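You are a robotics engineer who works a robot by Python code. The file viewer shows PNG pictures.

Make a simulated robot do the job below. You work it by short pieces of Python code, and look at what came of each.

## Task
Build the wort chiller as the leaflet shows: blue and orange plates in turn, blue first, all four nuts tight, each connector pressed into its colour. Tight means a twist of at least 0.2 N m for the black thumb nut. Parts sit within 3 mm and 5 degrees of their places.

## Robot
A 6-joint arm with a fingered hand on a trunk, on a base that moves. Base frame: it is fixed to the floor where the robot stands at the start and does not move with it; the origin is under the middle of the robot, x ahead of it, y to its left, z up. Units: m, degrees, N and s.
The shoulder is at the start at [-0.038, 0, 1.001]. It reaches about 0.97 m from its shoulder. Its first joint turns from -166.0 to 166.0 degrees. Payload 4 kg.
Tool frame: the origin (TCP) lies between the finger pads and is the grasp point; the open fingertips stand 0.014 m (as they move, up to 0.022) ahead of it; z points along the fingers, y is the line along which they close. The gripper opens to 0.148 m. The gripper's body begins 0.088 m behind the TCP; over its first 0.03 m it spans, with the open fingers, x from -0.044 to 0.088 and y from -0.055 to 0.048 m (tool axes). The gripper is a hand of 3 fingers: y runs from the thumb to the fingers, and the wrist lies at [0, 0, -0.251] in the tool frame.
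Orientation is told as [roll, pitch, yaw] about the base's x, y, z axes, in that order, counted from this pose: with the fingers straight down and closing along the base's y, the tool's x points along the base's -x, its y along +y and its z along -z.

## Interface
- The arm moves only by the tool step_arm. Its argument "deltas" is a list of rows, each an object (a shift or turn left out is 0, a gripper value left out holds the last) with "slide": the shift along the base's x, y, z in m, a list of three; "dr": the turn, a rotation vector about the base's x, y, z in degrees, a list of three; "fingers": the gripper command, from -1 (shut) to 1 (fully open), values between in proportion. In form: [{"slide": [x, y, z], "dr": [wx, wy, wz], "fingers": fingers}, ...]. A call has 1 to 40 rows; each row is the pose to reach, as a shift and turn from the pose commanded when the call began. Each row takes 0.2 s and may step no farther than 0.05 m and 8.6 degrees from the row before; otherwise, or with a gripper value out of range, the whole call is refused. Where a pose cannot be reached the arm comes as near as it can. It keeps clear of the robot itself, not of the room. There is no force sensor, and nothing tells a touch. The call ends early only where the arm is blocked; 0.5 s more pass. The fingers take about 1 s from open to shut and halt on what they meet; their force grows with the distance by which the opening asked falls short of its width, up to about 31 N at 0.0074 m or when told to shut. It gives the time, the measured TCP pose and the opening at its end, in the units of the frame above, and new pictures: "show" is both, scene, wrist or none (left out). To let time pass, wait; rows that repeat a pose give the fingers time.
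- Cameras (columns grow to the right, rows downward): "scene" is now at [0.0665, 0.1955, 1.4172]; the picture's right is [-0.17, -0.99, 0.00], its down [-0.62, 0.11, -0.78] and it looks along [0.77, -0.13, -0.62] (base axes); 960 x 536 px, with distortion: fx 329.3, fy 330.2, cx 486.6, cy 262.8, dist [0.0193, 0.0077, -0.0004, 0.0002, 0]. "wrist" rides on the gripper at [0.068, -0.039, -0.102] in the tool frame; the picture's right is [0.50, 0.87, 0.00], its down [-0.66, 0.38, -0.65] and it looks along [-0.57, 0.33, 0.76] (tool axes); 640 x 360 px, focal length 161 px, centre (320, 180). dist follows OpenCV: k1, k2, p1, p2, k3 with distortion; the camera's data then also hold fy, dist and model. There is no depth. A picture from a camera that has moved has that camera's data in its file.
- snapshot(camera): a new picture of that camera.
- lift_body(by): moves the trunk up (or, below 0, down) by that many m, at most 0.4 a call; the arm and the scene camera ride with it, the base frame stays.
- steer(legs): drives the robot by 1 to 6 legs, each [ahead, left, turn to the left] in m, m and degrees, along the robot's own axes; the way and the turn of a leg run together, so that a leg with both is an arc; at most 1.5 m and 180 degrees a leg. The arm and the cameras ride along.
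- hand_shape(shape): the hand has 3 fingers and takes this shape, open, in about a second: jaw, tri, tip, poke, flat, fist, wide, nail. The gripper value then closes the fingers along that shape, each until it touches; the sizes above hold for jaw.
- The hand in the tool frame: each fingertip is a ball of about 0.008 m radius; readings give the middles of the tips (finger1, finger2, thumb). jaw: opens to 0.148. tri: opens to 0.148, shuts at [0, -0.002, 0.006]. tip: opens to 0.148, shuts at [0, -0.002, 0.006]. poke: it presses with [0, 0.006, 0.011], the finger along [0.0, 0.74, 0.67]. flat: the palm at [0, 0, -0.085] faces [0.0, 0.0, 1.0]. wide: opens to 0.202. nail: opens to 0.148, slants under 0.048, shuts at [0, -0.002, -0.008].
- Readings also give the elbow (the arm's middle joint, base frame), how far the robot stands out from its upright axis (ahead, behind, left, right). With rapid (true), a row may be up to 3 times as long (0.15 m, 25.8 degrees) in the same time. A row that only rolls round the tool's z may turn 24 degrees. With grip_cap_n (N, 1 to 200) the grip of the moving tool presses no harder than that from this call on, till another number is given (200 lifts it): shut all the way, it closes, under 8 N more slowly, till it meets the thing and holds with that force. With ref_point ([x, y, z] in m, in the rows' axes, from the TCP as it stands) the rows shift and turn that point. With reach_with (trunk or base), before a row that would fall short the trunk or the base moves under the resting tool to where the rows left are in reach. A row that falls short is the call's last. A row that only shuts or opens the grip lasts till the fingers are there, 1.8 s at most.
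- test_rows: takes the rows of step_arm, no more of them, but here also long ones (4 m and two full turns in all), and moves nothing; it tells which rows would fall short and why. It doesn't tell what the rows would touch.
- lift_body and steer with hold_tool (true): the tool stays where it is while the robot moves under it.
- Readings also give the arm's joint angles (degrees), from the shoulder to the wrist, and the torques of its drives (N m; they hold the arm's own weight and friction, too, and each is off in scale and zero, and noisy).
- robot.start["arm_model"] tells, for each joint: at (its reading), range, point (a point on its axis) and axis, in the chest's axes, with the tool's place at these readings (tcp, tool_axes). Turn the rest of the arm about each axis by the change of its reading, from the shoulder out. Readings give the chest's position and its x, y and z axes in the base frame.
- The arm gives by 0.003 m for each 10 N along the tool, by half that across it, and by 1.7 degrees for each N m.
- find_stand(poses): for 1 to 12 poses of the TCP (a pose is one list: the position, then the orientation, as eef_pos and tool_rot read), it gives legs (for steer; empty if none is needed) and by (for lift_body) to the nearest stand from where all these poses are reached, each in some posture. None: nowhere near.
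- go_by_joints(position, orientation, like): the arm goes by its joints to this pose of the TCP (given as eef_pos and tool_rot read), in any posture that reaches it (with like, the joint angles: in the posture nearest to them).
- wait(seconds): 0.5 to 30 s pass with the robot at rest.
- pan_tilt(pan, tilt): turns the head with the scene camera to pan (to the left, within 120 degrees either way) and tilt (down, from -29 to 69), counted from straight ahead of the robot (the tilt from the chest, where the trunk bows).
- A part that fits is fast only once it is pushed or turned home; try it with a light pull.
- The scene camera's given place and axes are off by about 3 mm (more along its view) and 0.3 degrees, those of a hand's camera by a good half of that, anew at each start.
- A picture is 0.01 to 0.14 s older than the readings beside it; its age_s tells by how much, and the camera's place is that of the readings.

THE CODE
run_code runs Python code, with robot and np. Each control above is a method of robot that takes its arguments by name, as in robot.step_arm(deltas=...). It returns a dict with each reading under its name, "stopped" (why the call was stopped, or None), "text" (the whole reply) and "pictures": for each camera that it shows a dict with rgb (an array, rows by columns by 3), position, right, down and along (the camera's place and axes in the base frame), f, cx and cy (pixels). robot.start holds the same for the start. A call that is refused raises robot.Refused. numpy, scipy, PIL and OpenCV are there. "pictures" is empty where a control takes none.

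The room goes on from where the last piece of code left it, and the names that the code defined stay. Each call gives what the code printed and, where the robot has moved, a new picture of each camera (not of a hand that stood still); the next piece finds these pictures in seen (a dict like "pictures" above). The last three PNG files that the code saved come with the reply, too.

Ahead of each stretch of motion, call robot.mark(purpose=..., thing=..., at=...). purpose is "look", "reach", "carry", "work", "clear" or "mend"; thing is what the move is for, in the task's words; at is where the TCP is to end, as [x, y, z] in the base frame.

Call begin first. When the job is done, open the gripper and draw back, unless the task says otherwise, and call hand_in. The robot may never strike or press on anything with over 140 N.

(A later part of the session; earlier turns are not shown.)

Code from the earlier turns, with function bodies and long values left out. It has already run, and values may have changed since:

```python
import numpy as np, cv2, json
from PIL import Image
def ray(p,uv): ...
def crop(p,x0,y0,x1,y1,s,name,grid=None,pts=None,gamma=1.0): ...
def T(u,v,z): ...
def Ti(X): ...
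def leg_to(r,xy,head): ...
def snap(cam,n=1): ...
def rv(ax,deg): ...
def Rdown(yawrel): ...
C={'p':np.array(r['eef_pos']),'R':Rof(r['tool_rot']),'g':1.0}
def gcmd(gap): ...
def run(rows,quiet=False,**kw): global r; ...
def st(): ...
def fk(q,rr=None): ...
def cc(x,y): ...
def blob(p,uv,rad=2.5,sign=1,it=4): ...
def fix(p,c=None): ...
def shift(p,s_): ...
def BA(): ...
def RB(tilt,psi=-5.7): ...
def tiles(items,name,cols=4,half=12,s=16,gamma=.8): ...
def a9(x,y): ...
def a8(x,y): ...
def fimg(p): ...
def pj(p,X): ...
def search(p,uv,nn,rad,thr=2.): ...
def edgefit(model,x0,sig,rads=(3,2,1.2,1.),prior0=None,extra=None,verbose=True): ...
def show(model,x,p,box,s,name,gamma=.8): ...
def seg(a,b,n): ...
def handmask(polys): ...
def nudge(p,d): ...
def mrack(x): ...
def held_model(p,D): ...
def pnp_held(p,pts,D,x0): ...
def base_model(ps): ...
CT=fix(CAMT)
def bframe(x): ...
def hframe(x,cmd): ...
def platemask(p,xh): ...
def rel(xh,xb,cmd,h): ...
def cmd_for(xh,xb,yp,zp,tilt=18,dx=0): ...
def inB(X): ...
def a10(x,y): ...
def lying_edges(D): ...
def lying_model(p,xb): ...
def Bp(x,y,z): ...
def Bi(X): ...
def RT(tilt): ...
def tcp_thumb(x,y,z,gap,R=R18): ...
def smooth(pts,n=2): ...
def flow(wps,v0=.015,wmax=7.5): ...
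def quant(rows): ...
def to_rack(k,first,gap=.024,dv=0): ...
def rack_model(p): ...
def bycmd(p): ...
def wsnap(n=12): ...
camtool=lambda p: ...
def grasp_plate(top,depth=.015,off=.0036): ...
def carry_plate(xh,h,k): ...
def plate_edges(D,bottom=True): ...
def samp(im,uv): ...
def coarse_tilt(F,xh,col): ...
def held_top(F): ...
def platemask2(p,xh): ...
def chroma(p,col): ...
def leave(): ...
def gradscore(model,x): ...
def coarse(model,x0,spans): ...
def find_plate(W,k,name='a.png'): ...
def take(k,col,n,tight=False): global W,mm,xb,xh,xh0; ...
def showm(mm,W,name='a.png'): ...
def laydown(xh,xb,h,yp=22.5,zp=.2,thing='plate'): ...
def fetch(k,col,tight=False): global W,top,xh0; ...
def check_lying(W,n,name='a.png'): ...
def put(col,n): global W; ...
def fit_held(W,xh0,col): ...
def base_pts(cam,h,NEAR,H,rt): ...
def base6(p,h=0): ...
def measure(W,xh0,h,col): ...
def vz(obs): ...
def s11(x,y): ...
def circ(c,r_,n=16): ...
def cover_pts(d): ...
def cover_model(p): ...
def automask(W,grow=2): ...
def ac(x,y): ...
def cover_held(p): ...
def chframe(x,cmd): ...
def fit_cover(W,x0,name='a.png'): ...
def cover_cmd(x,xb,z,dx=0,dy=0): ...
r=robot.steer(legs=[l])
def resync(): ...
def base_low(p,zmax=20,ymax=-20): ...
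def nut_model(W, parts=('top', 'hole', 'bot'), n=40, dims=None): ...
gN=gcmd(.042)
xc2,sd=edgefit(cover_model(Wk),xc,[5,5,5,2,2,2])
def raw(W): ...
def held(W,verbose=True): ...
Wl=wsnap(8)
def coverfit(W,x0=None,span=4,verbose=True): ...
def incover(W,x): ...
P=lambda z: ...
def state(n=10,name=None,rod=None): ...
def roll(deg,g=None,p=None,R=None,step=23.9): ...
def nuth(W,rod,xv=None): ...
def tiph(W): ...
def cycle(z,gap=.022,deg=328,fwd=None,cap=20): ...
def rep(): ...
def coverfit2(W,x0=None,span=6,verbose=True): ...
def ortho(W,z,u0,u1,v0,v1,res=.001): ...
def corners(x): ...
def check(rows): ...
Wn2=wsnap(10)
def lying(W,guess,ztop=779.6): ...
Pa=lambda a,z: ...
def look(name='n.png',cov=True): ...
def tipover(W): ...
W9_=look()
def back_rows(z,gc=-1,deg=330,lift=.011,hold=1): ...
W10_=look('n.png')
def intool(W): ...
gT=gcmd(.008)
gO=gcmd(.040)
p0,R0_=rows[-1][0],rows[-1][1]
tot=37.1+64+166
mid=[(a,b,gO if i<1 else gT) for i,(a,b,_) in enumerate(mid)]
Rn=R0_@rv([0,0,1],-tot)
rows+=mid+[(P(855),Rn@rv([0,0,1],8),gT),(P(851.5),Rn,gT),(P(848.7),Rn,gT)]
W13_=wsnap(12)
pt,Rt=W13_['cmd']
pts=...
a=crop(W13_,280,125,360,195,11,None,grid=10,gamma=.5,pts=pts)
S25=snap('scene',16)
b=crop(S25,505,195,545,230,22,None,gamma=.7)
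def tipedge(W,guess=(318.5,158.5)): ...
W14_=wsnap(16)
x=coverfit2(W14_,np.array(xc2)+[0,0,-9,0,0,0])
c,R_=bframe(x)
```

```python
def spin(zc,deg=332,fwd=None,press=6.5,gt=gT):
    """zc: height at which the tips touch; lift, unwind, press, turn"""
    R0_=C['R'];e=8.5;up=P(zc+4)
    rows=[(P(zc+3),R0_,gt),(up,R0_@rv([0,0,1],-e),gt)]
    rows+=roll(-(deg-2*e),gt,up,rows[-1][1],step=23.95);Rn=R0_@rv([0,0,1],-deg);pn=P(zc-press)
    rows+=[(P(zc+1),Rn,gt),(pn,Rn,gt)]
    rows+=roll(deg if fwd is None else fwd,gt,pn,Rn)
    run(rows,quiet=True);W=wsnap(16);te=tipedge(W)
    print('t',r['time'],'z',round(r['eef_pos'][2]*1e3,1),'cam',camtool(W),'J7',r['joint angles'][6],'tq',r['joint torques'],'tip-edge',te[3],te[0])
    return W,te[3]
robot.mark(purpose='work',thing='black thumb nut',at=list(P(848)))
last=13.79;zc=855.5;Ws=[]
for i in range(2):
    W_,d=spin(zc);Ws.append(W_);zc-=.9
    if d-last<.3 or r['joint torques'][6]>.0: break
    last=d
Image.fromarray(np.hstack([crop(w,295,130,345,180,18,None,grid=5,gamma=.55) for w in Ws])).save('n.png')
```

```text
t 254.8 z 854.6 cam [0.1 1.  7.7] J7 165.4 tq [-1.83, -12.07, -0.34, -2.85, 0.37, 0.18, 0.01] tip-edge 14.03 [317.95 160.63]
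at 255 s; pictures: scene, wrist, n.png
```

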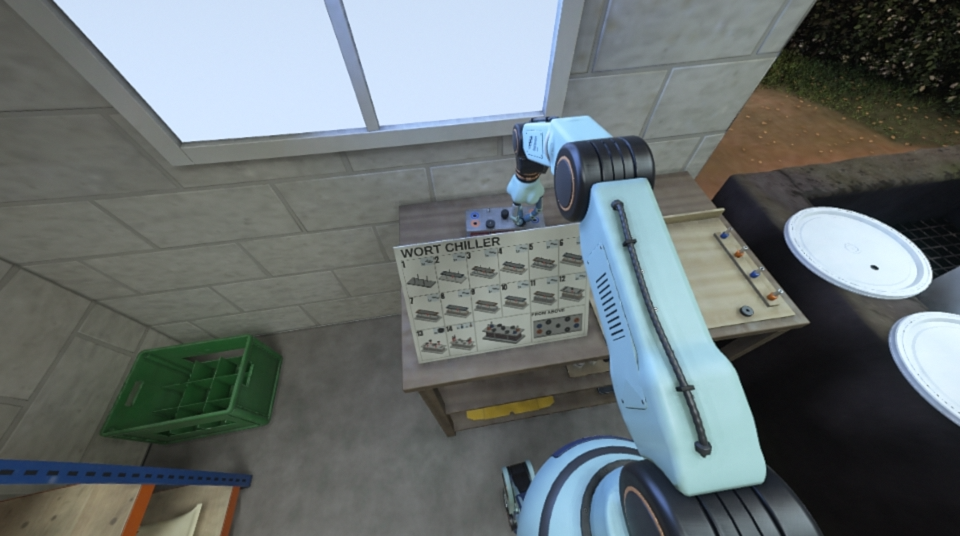

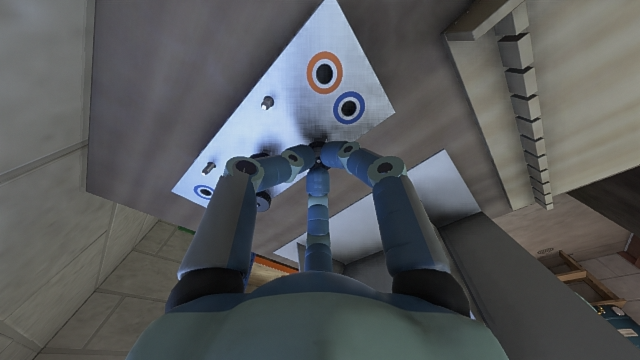

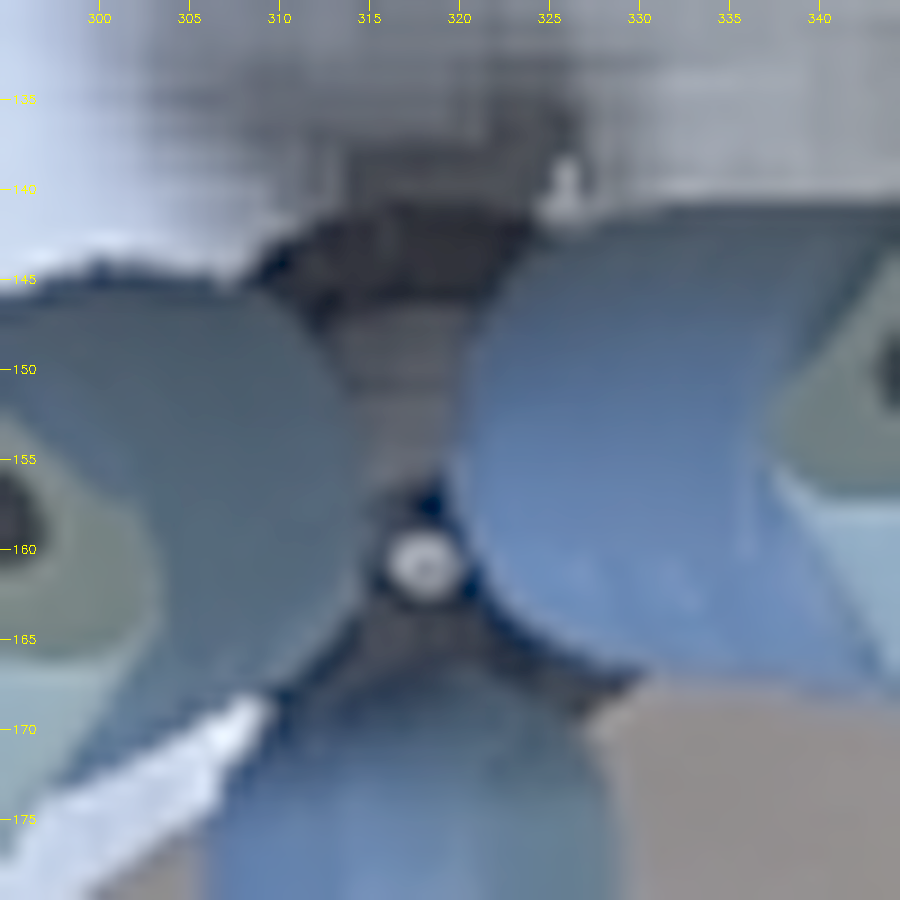

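```python
def yawnow():
    y=(np.degrees(np.arctan2(C['R'][1,1],C['R'][0,1]))-90-46.6)%360;return y
print(yawnow())
gO=gcmd(.038)
def rim_rows(zc,zg,unwind):
    R0_=C['R'];e=8.5;up=P(zc+5);g0=C['g']
    rows=[(P(zc+3),R0_,g0),(up,R0_@rv([0,0,1],-e),gO)]
    rows+=roll(-(unwind-e),gO,up,rows[-1][1],step=23.95);Rn=R0_@rv([0,0,1],-unwind)
    return rows+[(P(zg+10),Rn,gO),(P(zg+3),Rn,gO),(P(zg),Rn,gO),(P(zg),Rn,-1),(P(zg),Rn,-1)]
robot.mark(purpose='work',thing='black thumb nut',at=list(P(840.5)))
run(rim_rows(855,840.5,234-yawnow()),quiet=True,grip_cap_n=12);st();rep();Ws=[wsnap(12)]
for i in range(4):
    run(roll(16.5,step=8.3),quiet=True);rep()
    if r['joint torques'][6]>.27: break
Ws.append(wsnap(12));print([tipover(w) for w in Ws])
Image.fromarray(np.hstack([crop(w,285,130,355,200,13,None,grid=5,gamma=.55) for w in Ws])).save('n.png')
```

```text
103.09999999999997
t 258.8 uvz [0.3643 0.3931 0.8403] err mm [ 1.7  1.4 -0.2] deg [ 0.2 -0.2 -0. ] gap 0.0232 
  J [1.1, 63.6, 0.0, 54.2, -0.1, 56.3, 35.2] tq [-0.01, -18.29, -0.29, -6.39, 0.03, 0.12, -0.16] 
  tips [[0.0165, 0.0099, 0.0049], [-0.014, 0.0089, 0.0053], [0.0003, -0.0188, 0.0057]]
t 258.8 J7 35.2 tq [-0.01, -18.29, -0.29, -6.39, 0.03, 0.12, -0.16] gap 0.0232 r [19.2 16.6 18.8] ang [ 1. -2.  1.] z [4.9 5.3 5.7]
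t 259.6 J7 51.4 tq [-1.32, -18.95, -0.3, -6.59, 0.28, -0.39, -0.03] gap 0.0228 r [19.5 17.1 18.2] ang [-2. -4.  0.] z [4.9 5.  4.9]
t 260.4 J7 67.8 tq [-1.48, -18.97, -0.28, -7.86, 0.34, -0.74, -0.04] gap 0.0227 r [18.3 16.8 18.9] ang [-2. -1.  2.] z [5.6 4.7 5.2]
t 261.1 J7 84.4 tq [-1.57, -18.96, -0.27, -7.93, 0.4, -0.9, -0.04] gap 0.0227 r [18.3 17.5 17.7] ang [ 1. -0.  1.] z [4.4 5.3 4.5]
t 261.8 J7 100.6 tq [-1.45, -18.94, -0.31, -7.88, 0.4, -0.84, 0.0] gap 0.0228 r [17.6 17.5 17.7] ang [ 3. -0.  1.] z [5.2 5.3 4.5]
[np.float64(2.89), np.float64(2.34)]
at 262 s; pictures: scene, wrist, n.png
```

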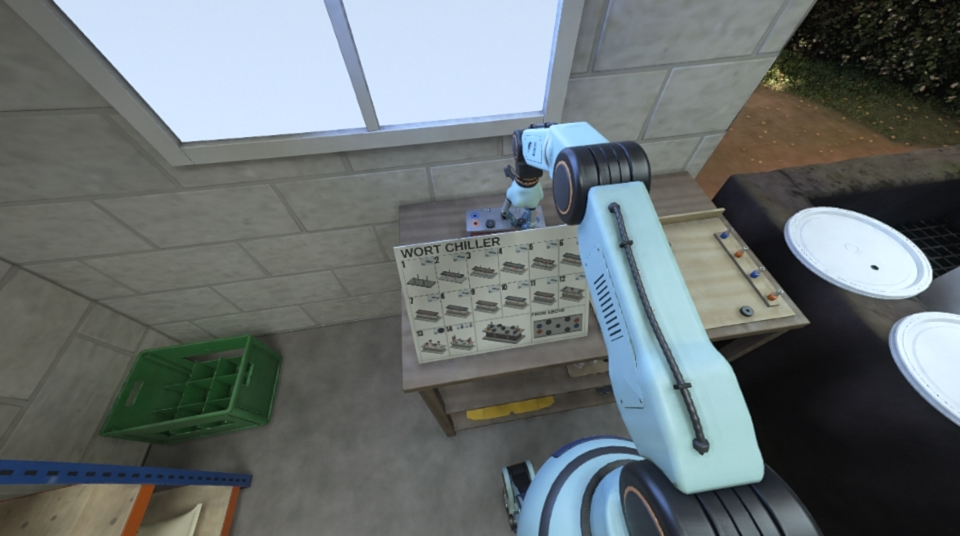

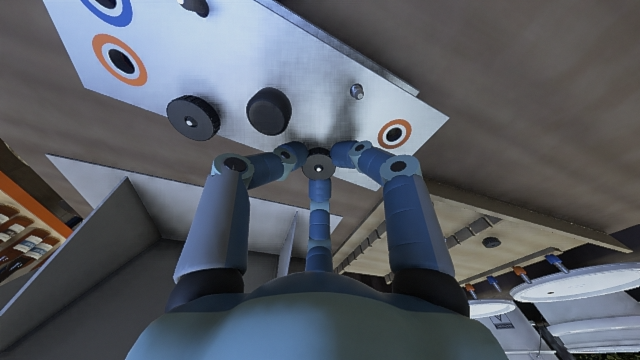

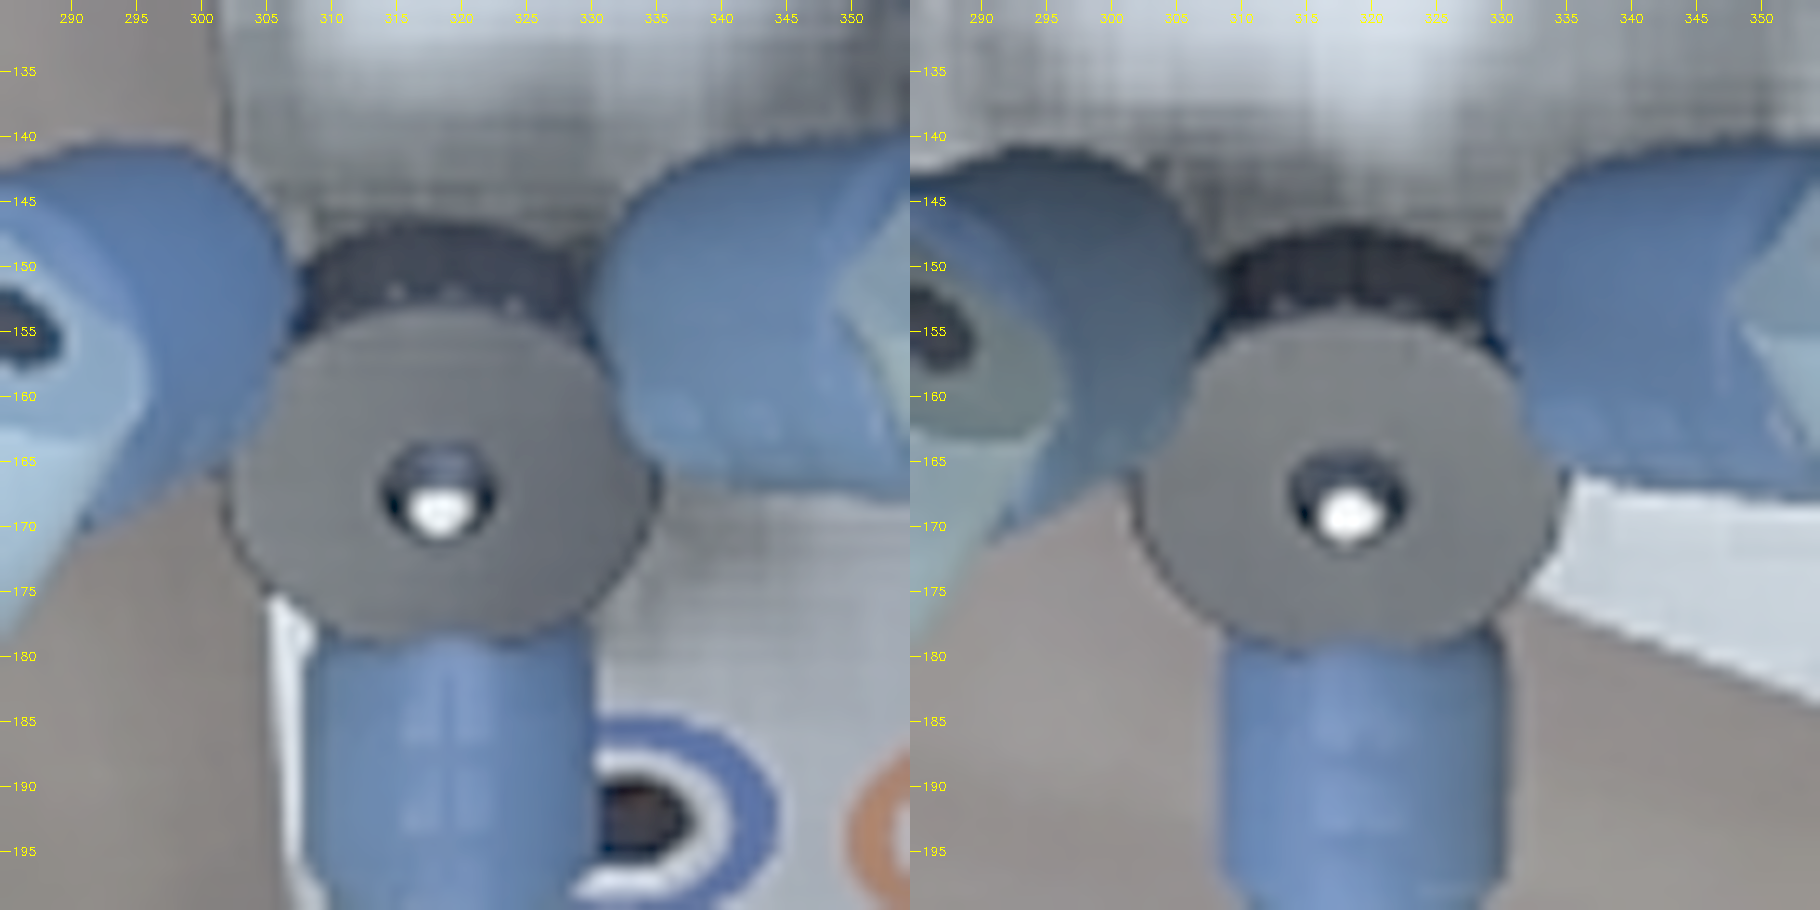

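```python
gT=gcmd(.0105)
def rim_to_spin(zc,press=6.5,fwd=332):
    p0,R0_=C['p'],C['R'];up=P(zc+4);tot=r['joint angles'][6]+166.5
    rows=[(p0,R0_,gO),((p0+up)/2,R0_,gO),(up,R0_@rv([0,0,1],-8),gO)]
    rows+=roll(-(tot-8),gT,up,rows[-1][1],step=23.95);Rn=R0_@rv([0,0,1],-tot);pn=P(zc-press)
    rows+=[(P(zc+1),Rn,gT),(pn,Rn,gT)];rows+=roll(fwd,gT,pn,Rn)
    run(rows,quiet=True);return after()
def after():
    W=wsnap(16);te=tipedge(W,(318.3,160.5));tp=np.array(r['fingertips'])*1e3
    print('t',r['time'],'z',round(r['eef_pos'][2]*1e3,1),'cam',camtool(W),'J7',r['joint angles'][6],'tq',r['joint torques'],'tip-edge',te[3],te[0],'r',np.hypot(tp[:,0],tp[:,1]).round(1),'ang',((np.degrees(np.arctan2(tp[:,1],tp[:,0]))-[30,150,-90]+180)%360-180).round(0))
    return W,te[3]
def spin(zc,deg=332,fwd=None,press=6.5):
    R0_=C['R'];e=8.5;up=P(zc+4);gt=gT
    rows=[(P(zc+3),R0_,gt),(up,R0_@rv([0,0,1],-e),gt)]
    rows+=roll(-(deg-e),gt,up,rows[-1][1],step=23.95);Rn=R0_@rv([0,0,1],-deg);pn=P(zc-press)
    rows+=[(P(zc+1),Rn,gt),(pn,Rn,gt)]
    rows+=roll(deg if fwd is None else fwd,gt,pn,Rn)
    run(rows,quiet=True);return after()
ax=np.array([362.6,391.7])
robot.mark(purpose='work',thing='black thumb nut',at=list(P(848)))
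W_,d=rim_to_spin(854.3);Ws=[W_]
if r['joint torques'][6]<.03: W_,d=spin(853.4);Ws.append(W_)
Image.fromarray(np.hstack([crop(w,295,130,345,180,18,None,grid=5,gamma=.55) for w in Ws])).save('n.png')
```

```text
t 269.0 z 852.5 cam [1.7 0.1 5.7] J7 165.6 tq [-2.96, -13.12, -0.33, -4.27, 0.86, -1.14, 0.04] tip-edge 14.52 [315.29 160.47] r [14.4 11.3 13.8] ang [ 2. -9.  0.]
at 269 s; pictures: scene, wrist, n.png
```

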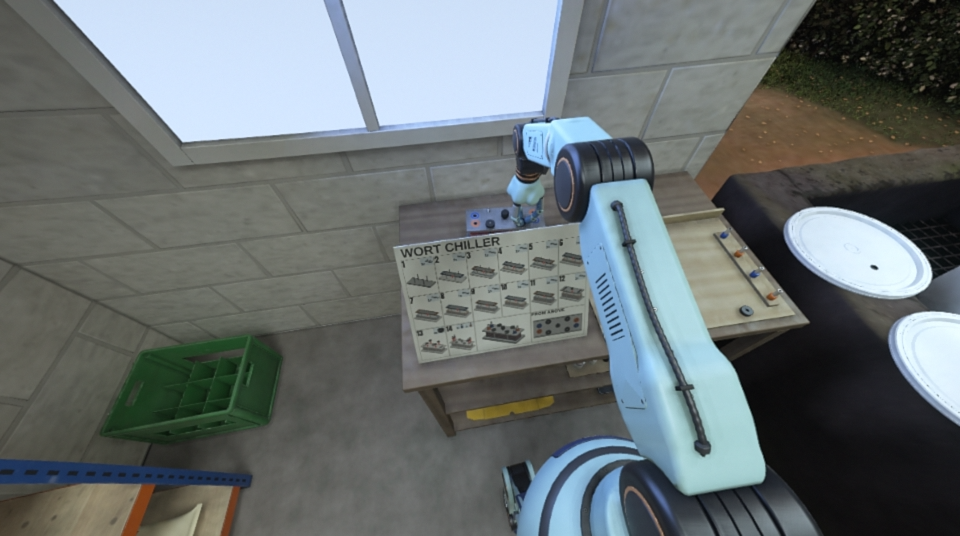

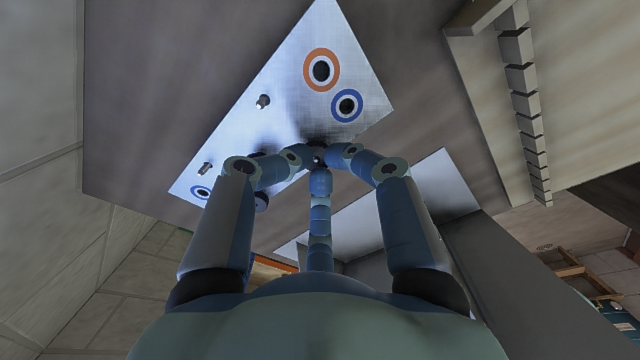

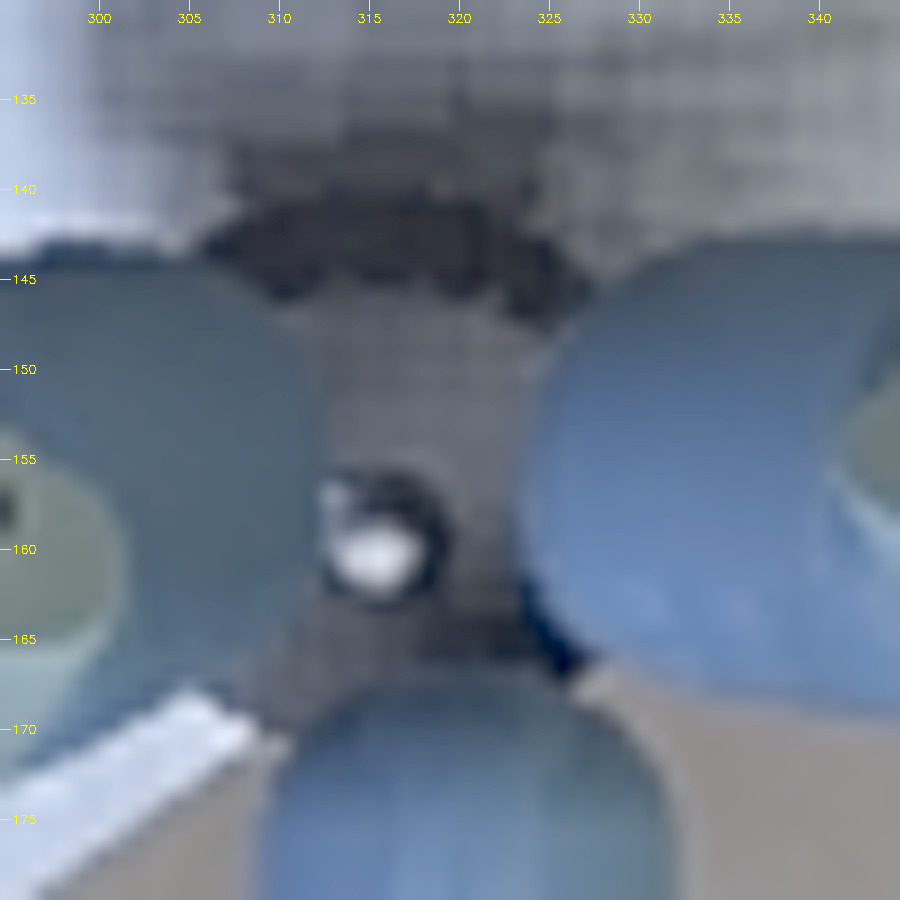

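```python
def covz(W,dz=0):
    x=coverfit2(W,np.array(xc2)+[0,0,dz-1.5,0,0,0],verbose=False);e=(camtool(W)+Ti(W['meas'][0])*1e3-Ti(W['cmd'][0])*1e3)/2 if isinstance(W['meas'],(tuple,list)) else camtool(W)
    return x,e
print(type(W_['meas']))
for nm,w,dz in [('W9',W9_,0),('W14',W14_,-7),('now',W_,-5)]:
    x,e=covz(w,dz);Q_=incover(w,x);print(nm,x.round(2),e.round(1),{k:round(v+e[2],1) for k,v in corners(x).items()})
    # rod tips FR and FL over the cover
ims=[]
for w,dz in [(W14_,-7),(W_,-5)]:
    x,e=covz(w,dz);Q_=incover(w,x);uv=pj(Q_,np.array([-10,25,6])*1e-3)[0]
    ims.append(show(cover_model(w),x,w,(160,80,290,220),7,None))
Image.fromarray(np.hstack(ims)).save('n.png')
```

```text
<class 'tuple'>
W9 [318.94 428.37 824.54   2.87  -0.52  -5.13] [ 1.2 -2.2 -0.1] {'NL': np.float64(50.0), 'NR': np.float64(50.8), 'FL': np.float64(52.9), 'FR': np.float64(53.7)}
W14 [319.81 427.11 818.23   1.48  -0.03  -6.24] [0.2 1.9 6.7] {'NL': np.float64(51.5), 'NR': np.float64(51.6), 'FL': np.float64(53.1), 'FR': np.float64(53.1)}
now [318.82 428.45 818.23   2.85   0.29  -6.24] [ 1.8 -0.2  5.2] {'NL': np.float64(49.6), 'NR': np.float64(49.1), 'FL': np.float64(52.5), 'FR': np.float64(52.1)}
at 269 s; pictures: n.png
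```

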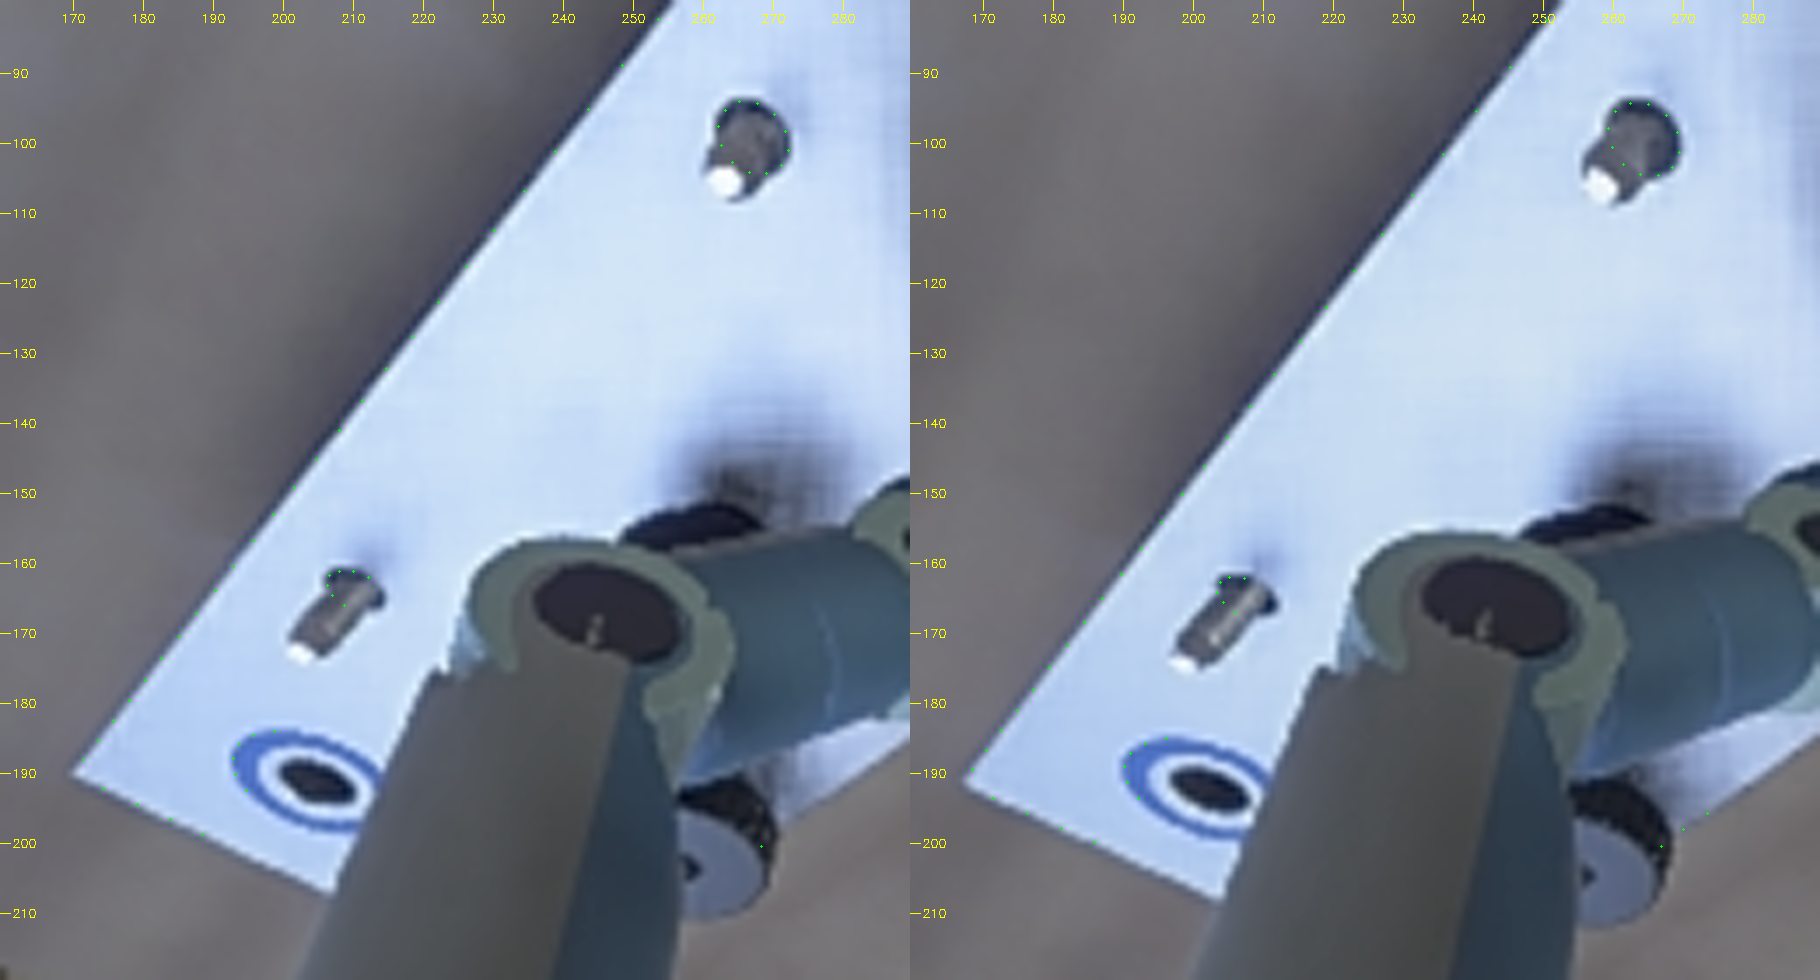

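```python
robot.mark(purpose='work',thing='black thumb nut',at=list(P(839.3)))
run(rim_rows(853,839.3,235-yawnow())[:-1],quiet=True,grip_cap_n=12);st();rep();Ws=[wsnap(12)]
for i in range(2):
    run(roll(34,step=11.5),quiet=True);rep()
    if r['joint torques'][6]>.22: break
Ws.append(wsnap(12));print([tipover(w) for w in Ws])
for w in Ws: print(corners(coverfit2(w)))
Image.fromarray(np.hstack([crop(w,285,130,355,200,13,None,grid=5,gamma=.55) for w in Ws])).save('n.png')
```

```text
t 272.9 uvz [0.3624 0.3915 0.8407] err mm [-0.2 -0.2  1.4] deg [ 0.1 -0.2  0.1] gap 0.0224 
  J [1.0, 63.6, 0.0, 54.2, 0.0, 56.4, 34.1] tq [-0.43, -17.96, -0.35, -6.35, 0.07, -0.3, -0.13] 
  tips [[0.0161, 0.0085, 0.0047], [-0.0156, 0.0094, 0.0049], [0.0001, -0.0174, 0.0055]]
t 272.9 J7 34.1 tq [-0.43, -17.96, -0.35, -6.35, 0.07, -0.3, -0.13] gap 0.0224 r [18.2 18.2 17.4] ang [-2. -1.  0.] z [4.7 4.9 5.5]
t 274.0 J7 67.7 tq [0.09, -17.99, -0.35, -6.48, -0.09, -0.74, 0.05] gap 0.0217 r [19.  18.2 18.7] ang [-6. -6. -0.] z [5.  5.6 5.7]
t 275.1 J7 101.3 tq [1.12, -17.1, -0.29, -5.5, -0.34, 0.08, 0.15] gap 0.0212 r [17.2 18.4 16.6] ang [-18. -17.   0.] z [4.7 5.2 6.1]
code43:10: RuntimeWarning: Mean of empty slice.
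  return np.concatenate(tot).mean()
numpy/_core/_methods.py:144: RuntimeWarning: invalid value encountered in divide
  ret = ret.dtype.type(ret / rcount)
[np.float64(2.7), np.float64(4.82)]
n 82 median px 0.1374634806264986
cover [317.61 425.52 824.68  -2.5   -1.13  -6.89] [0.06 0.06 0.14 0.22 0.1  0.05] cam [ 0.2 -1.   1.3]
{'NL': 52.5, 'NR': 54.2, 'FL': 49.9, 'FR': 51.7}
n 139 median px 0.26387137566523966
cover [321.58 424.61 822.8    1.64   0.09  -6.34] [0.06 0.03 0.06 0.12 0.06 0.02] cam [-0.1  0.4  2.2]
{'NL': 49.4, 'NR': 49.3, 'FL': 51.1, 'FR': 51.0}
at 275 s; pictures: scene, wrist, n.png
```

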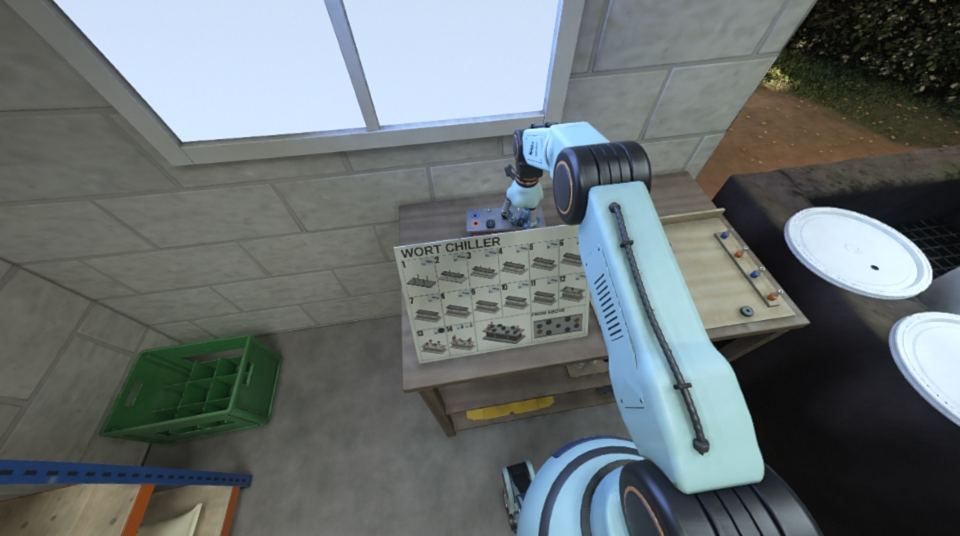

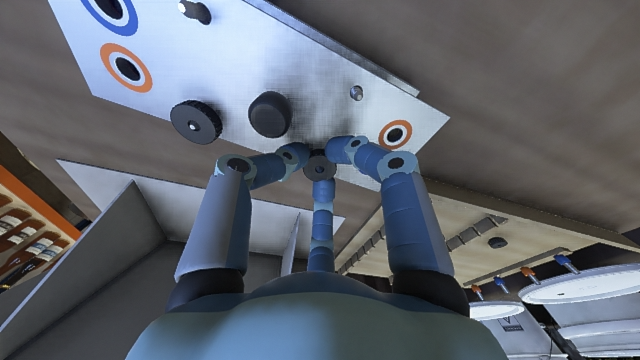

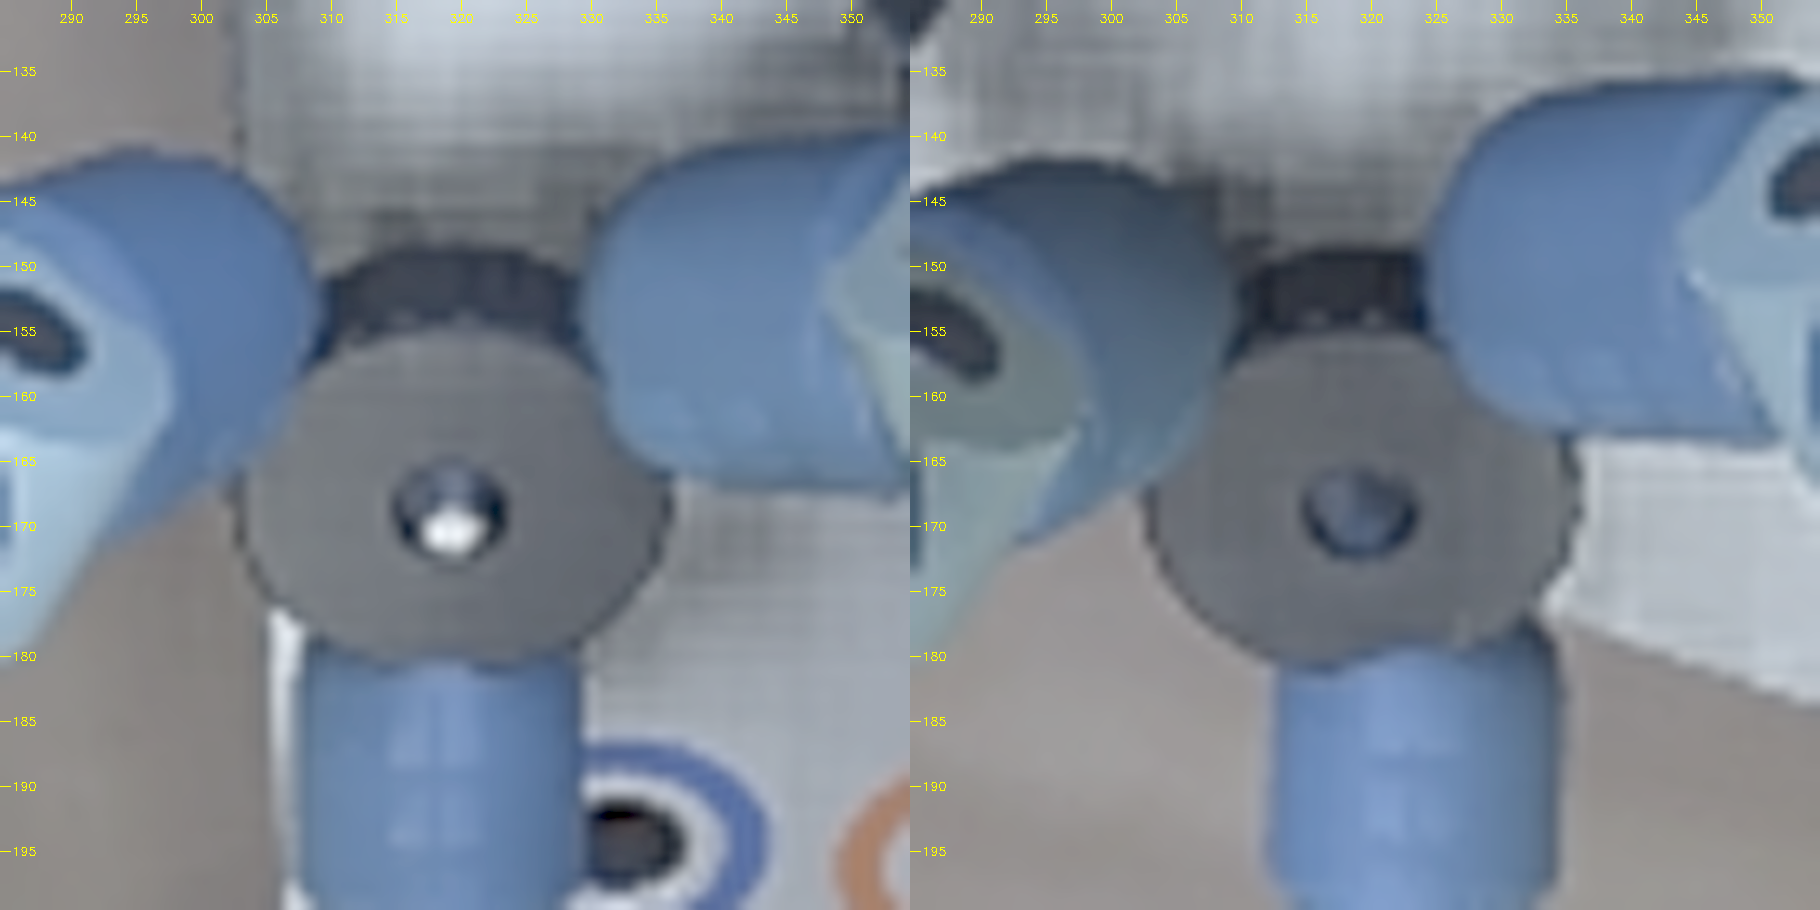

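```python
xA,_=lying(Wn2,(876,44));xD,_=lying(Wn2,(776,277))
pA=T(xA[0]*1e-3,xA[1]*1e-3,.7835)
robot.mark(purpose='clear',thing='black thumb nut',at=list(P(880)))
p0,R0_=C['p'],C['R'];y0=yawnow();print(y0)
run([(p0,R0_,gO),(P(848),R0_,gO),(P(862),R0_@rv([0,0,1],-4),gN)],quiet=True)
robot.mark(purpose='reach',thing='black thumb nut',at=list(pA))
rows=flow([(T(.39,.385,.905),Rdown(y0+26),gN,.04,.03),(T(.63,.32,.925),Rdown(y0+100),gN,.048,.12),(pA+[0,0,.08],Rdown(y0+180),gN,.04,.04),(pA+[0,0,.018],Rdown(362),gN,.010)],v0=.02,wmax=8.4)
check(rows);run(rows);Wn3=wsnap(10)
x,m=lying(Wn3,Ti(pA)*1e3);_=show(m,x,Wn3,(270,110,370,200),10,'n.png')
```

```text
nut [876.58  43.68 779.6 ] free [876.79  43.61 779.4 ] cam [ 0.5 -2.1  0.7]
nut [776.29 277.53 779.6 ] free [776.74 280.57 778.23] cam [ 0.5 -2.1  0.7]
167.00000000000003
rows 24 clear 0.156 |J7| 155.0 |J1| 58.0 ik 0.0 elbow min 56.0 end [  58.   61.    0.   73.    7.   43. -155.]
t 282.1 uvz [0.8764 0.045  0.8002] err mm [-0.1  1.3 -1.3] deg [-0.1 -0.   0.1] gap 0.041 
  J [57.6, 61.7, 0.0, 72.2, 6.9, 43.3, -154.5] tq [1.25, -17.55, -0.3, -5.55, -0.07, -0.06, -0.05] 
  tips [[0.0257, 0.0138, 0.0053], [-0.0249, 0.0149, 0.0057], [-0.0003, -0.0287, 0.0054]]
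nut [875.5   45.07 779.6 ] free [875.54  44.94 779.83] cam [0.2 2.  0. ]
at 282 s; pictures: scene, wrist, n.png
```

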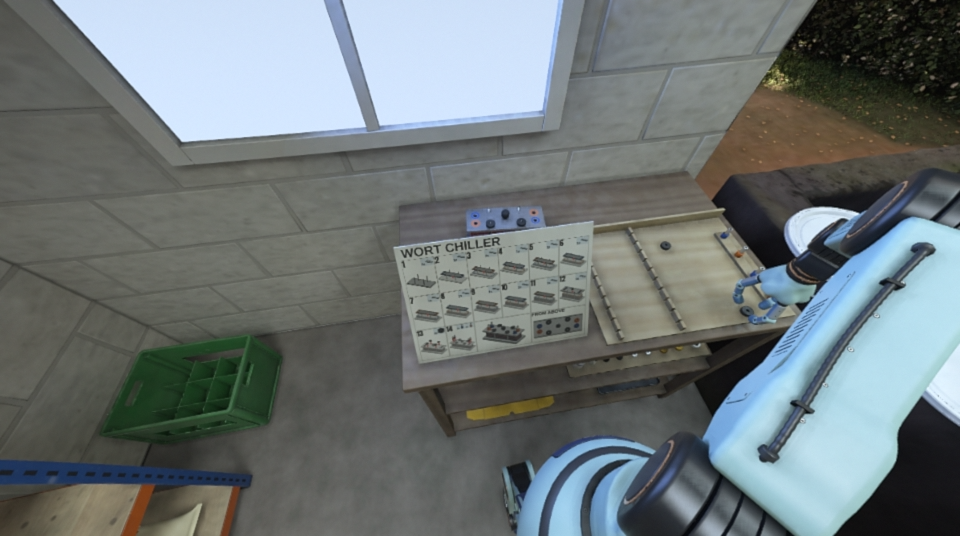

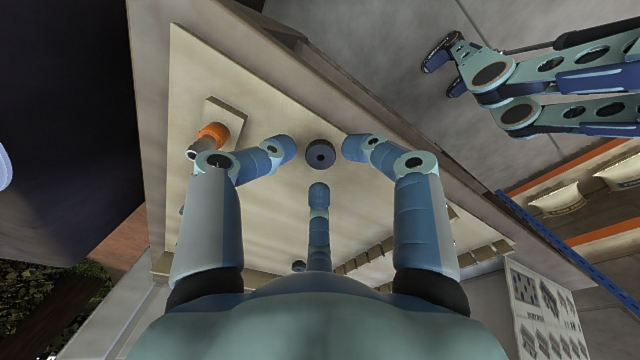

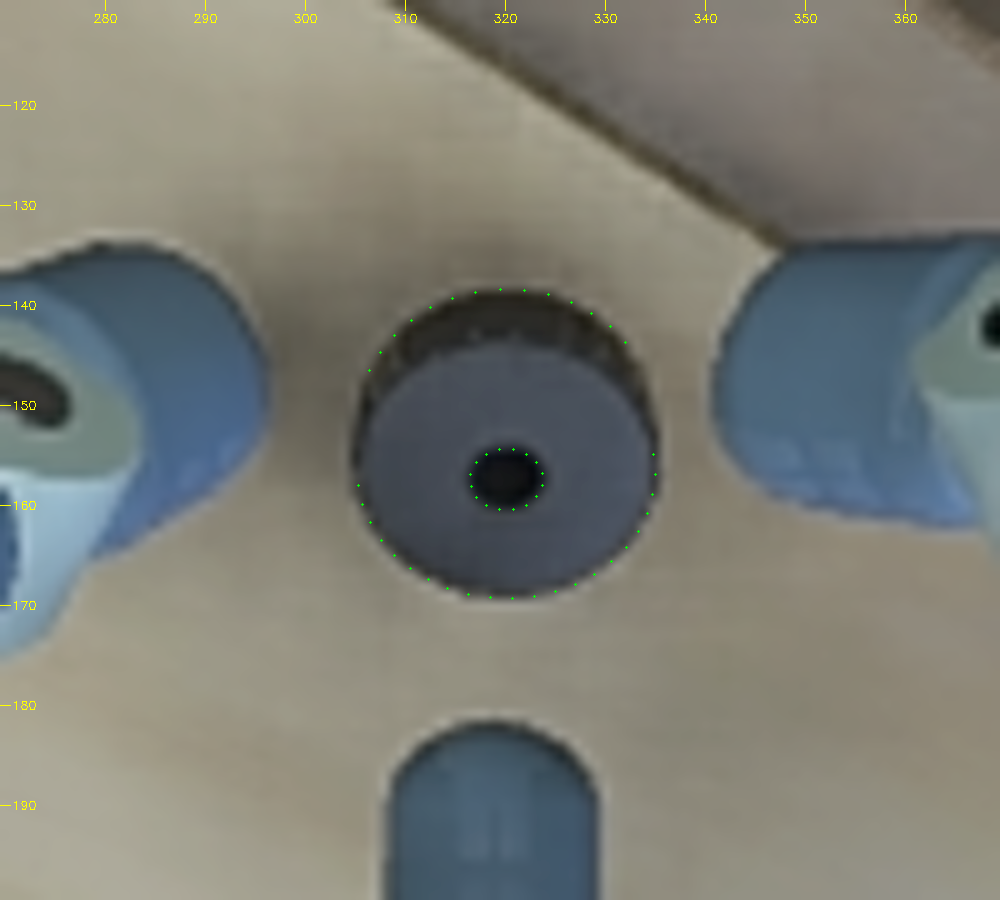

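```python
pA=T(.8757,.0449,.7838);Rg=C['R']
run([(pA+[0,0,.009],Rg,gN),(pA+[0,0,.003],Rg,gN),(pA,Rg,gN),(pA,Rg,-1)],grip_cap_n=8);Wg4=wsnap(8);x,t,m=held(Wg4);rep()
assert 1<t[2]<5.5 and np.hypot(t[0],t[1])<2 and r['finger_gap']<.027
robot.mark(purpose='carry',thing='black thumb nut',at=list(T(.3685,.450,.864)))
rows=flow([(pA+[0,0,.05],Rg,-1,.028,.03),(T(.876,.150,.922),Rdown(14),-1,.02)],v0=.008)
check(rows);run(rows);Wl=wsnap(8);x,t,m=held(Wl)
print(r['robot x, y, heading'],Ti([*r['robot x, y, heading'][:2],0]))
```

```text
t 284.5 uvz [0.8763 0.045  0.7834] err mm [ 0.6  0.1 -0.4] deg [-0.1  0.1 -0. ] gap 0.0214 
  J [57.3, 63.6, 0.0, 71.4, 7.0, 42.1, -154.3] tq [1.13, -17.47, -0.35, -5.57, -0.02, -0.1, -0.09] 
  tips [[0.0174, 0.0097, 0.0045], [-0.0176, 0.0097, 0.005], [-0.0002, -0.0155, 0.0051]]
nut free fit [-0.8   1.96  2.86] tips centre [-0.1   3.18] r 18.68 -> top centre [-0.8   1.96  2.86]
t 284.5 J7 -154.3 tq [1.13, -17.47, -0.35, -5.57, -0.02, -0.1, -0.09] gap 0.0214 r [19.9 20.1 15.5] ang [-1.  1. -1.] z [4.5 5.  5.1]
Traceback (most recent call last):
  File "code115", line 3, in <module>
    assert 1<t[2]<5.5 and np.hypot(t[0],t[1])<2 and r['finger_gap']<.027
           ^^^^^^^^^^^^^^^^^^^^^^^^^^^^^^^^^^^^^^^^^^^^^^^^^^^^^^^^^^^^^
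AssertionError
at 284 s; pictures: scene, wrist
```

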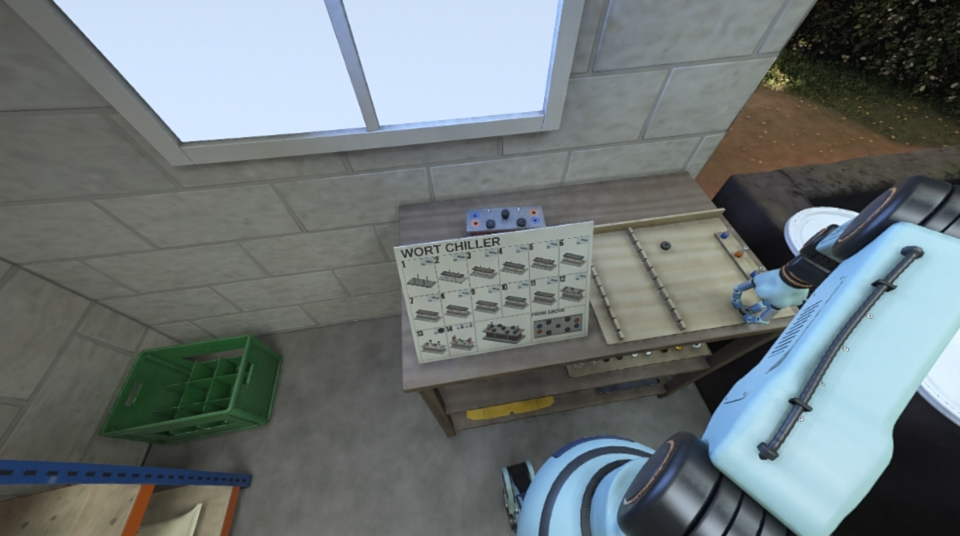

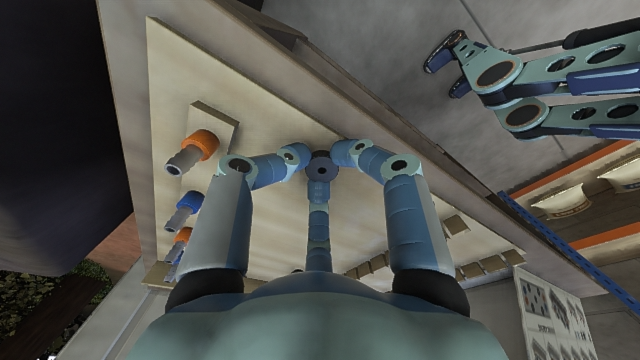

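```python
robot.mark(purpose='carry',thing='black thumb nut',at=list(T(.3685,.450,.864)))
rows=flow([(pA+[0,0,.05],Rg,-1,.028,.03),(T(.876,.150,.922),Rdown(14),-1,.02)],v0=.008)
check(rows);run(rows);Wl=wsnap(8);x,t,m=held(Wl)
def where(): 
    x,y,h=r['robot x, y, heading'];print('robot uv',Ti([x,y,0])[:2].round(4),'h',round(h-46.6,1),'tcp',Ti(r['eef_pos']).round(4),'J',r['joint angles'],'stopped',r['stopped'],'t',r['time'])
where()
assert 1<t[2]<6.5
r=robot.steer(legs=[[0,.052,0],[0,0,48]]);where();print(r['text'][:400])
```

```text
rows 9 clear 0.396 |J7| 157.0 |J1| 58.0 ik 0.0 elbow min 53.0 end [  51.   59.    0.   53.    5.   64. -157.]
t 286.7 uvz [0.8769 0.1519 0.9226] err mm [0.9 1.9 0.6] deg [-0.2 -0.  -0.1] gap 0.0213 
  J [50.8, 60.0, 0.0, 51.7, 4.7, 64.9, -156.4] tq [1.32, -18.1, -0.36, -6.48, 0.02, -0.16, -0.13] 
  tips [[0.0177, 0.0099, 0.006], [-0.0172, 0.0095, 0.0064], [-0.0002, -0.0155, 0.0051]]
nut free fit [-1.11  2.47  3.49] tips centre [0.33 3.14] r 18.64 -> top centre [-0.33  2.02  2.3 ]
robot uv [ 0.3504 -0.2657] h 0.1 tcp [0.8769 0.1519 0.9226] J [50.8, 60.0, 0.0, 51.7, 4.7, 64.9, -156.4] stopped None t 286.7
robot uv [ 0.303  -0.2702] h 48.1 tcp [0.3403 0.4031 0.9209] J [50.8, 59.9, 0.0, 51.9, 4.7, 64.7, -156.4] stopped None t 289.9
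time: 289.9
eef_pos: [0.9487, -0.0294, 0.9209]
tool_rot: [-0.2, 0.1, 108.6]
finger_gap: 0.0212
shape: jaw
fingertips: [[0.0157, 0.009, 0.0066], [-0.0167, 0.0086, 0.0053], [-0.0002, -0.0155, 0.0051]]
joint angles: [50.8, 59.9, 0.0, 51.9, 4.7, 64.7, -156.4]
joint torques: [1.62, -18.44, -0.32, -6.59, 0.0, -0.11, -0.14]
elbow: [0.7063, -0.2513, 1.2849]
trunk travel left (down, up): [-0.3, 0.017]
robo
at 290 s; pictures: scene, wrist
```

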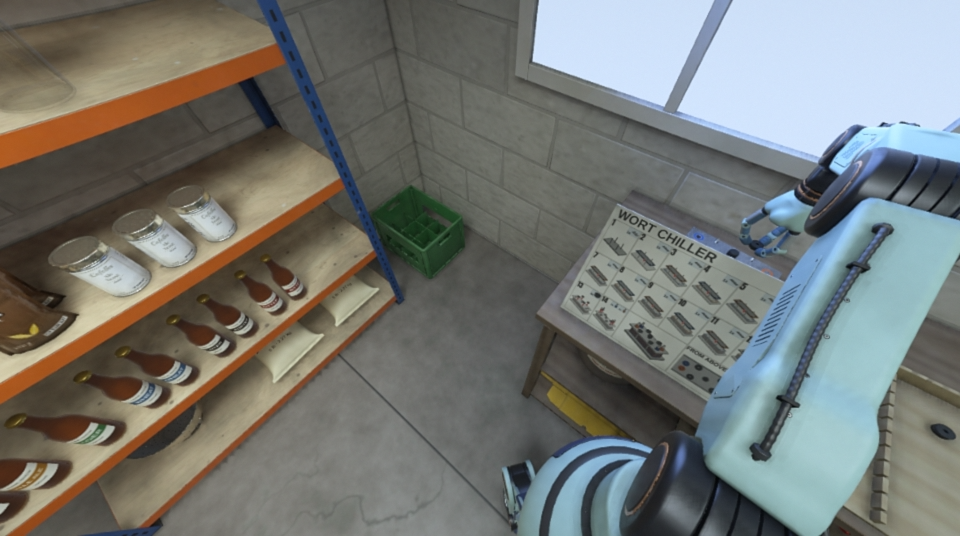

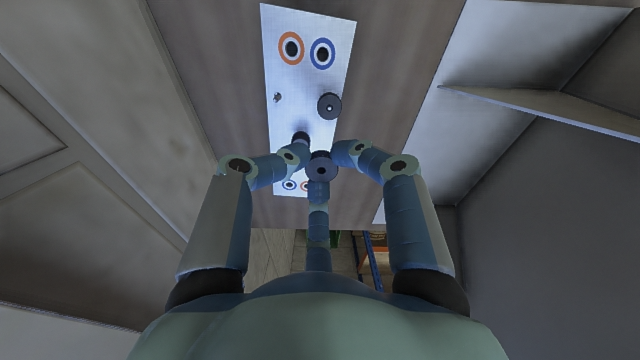

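```python
resync();Wt=wsnap(12);x=coverfit2(Wt,np.array([321,426,823.5,1,-.2,-6]));print(corners(x))
leg=leg_to(r,T(.300,-.2655,0),46.6+122);print(leg)
r=robot.steer(legs=[leg],hold_tool=True);where();print(r['text'][:200],r['chest position'])
resync();sh=fk(r['joint angles'])[2][1];print('shoulder',Ti(sh))
```

```text
n 171 median px 0.12906165825905697
cover [322.5  427.8  822.65   1.85   0.07  -5.9 ] [0.04 0.07 0.17 0.41 0.1  0.05] cam [0.6 0.2 0.2]
{'NL': 49.2, 'NR': 49.1, 'FL': 51.0, 'FR': 50.9}
[0.0036344022109836174, -0.004740964856201022, 73.89999999999998]
robot uv [ 0.297  -0.2617] h 123.6 tcp [0.3233 0.4025 0.9212] J [124.6, 62.4, 0.0, 60.8, 5.3, 60.5, -157.5] stopped None t 300.9
time: 300.9
eef_pos: [0.9359, -0.0182, 0.9212]
tool_rot: [0.2, 0.2, 110.3]
finger_gap: 0.0214
shape: jaw
fingertips: [[0.0167, 0.0091, 0.005], [-0.0167, 0.0086, 0.0053], [0.0003, -0.0156, 0.0061]]
joi [0.5055, -0.4918, 1.157]
shoulder [ 0.3111 -0.2539  1.154 ]
at 301 s; pictures: scene, wrist
```

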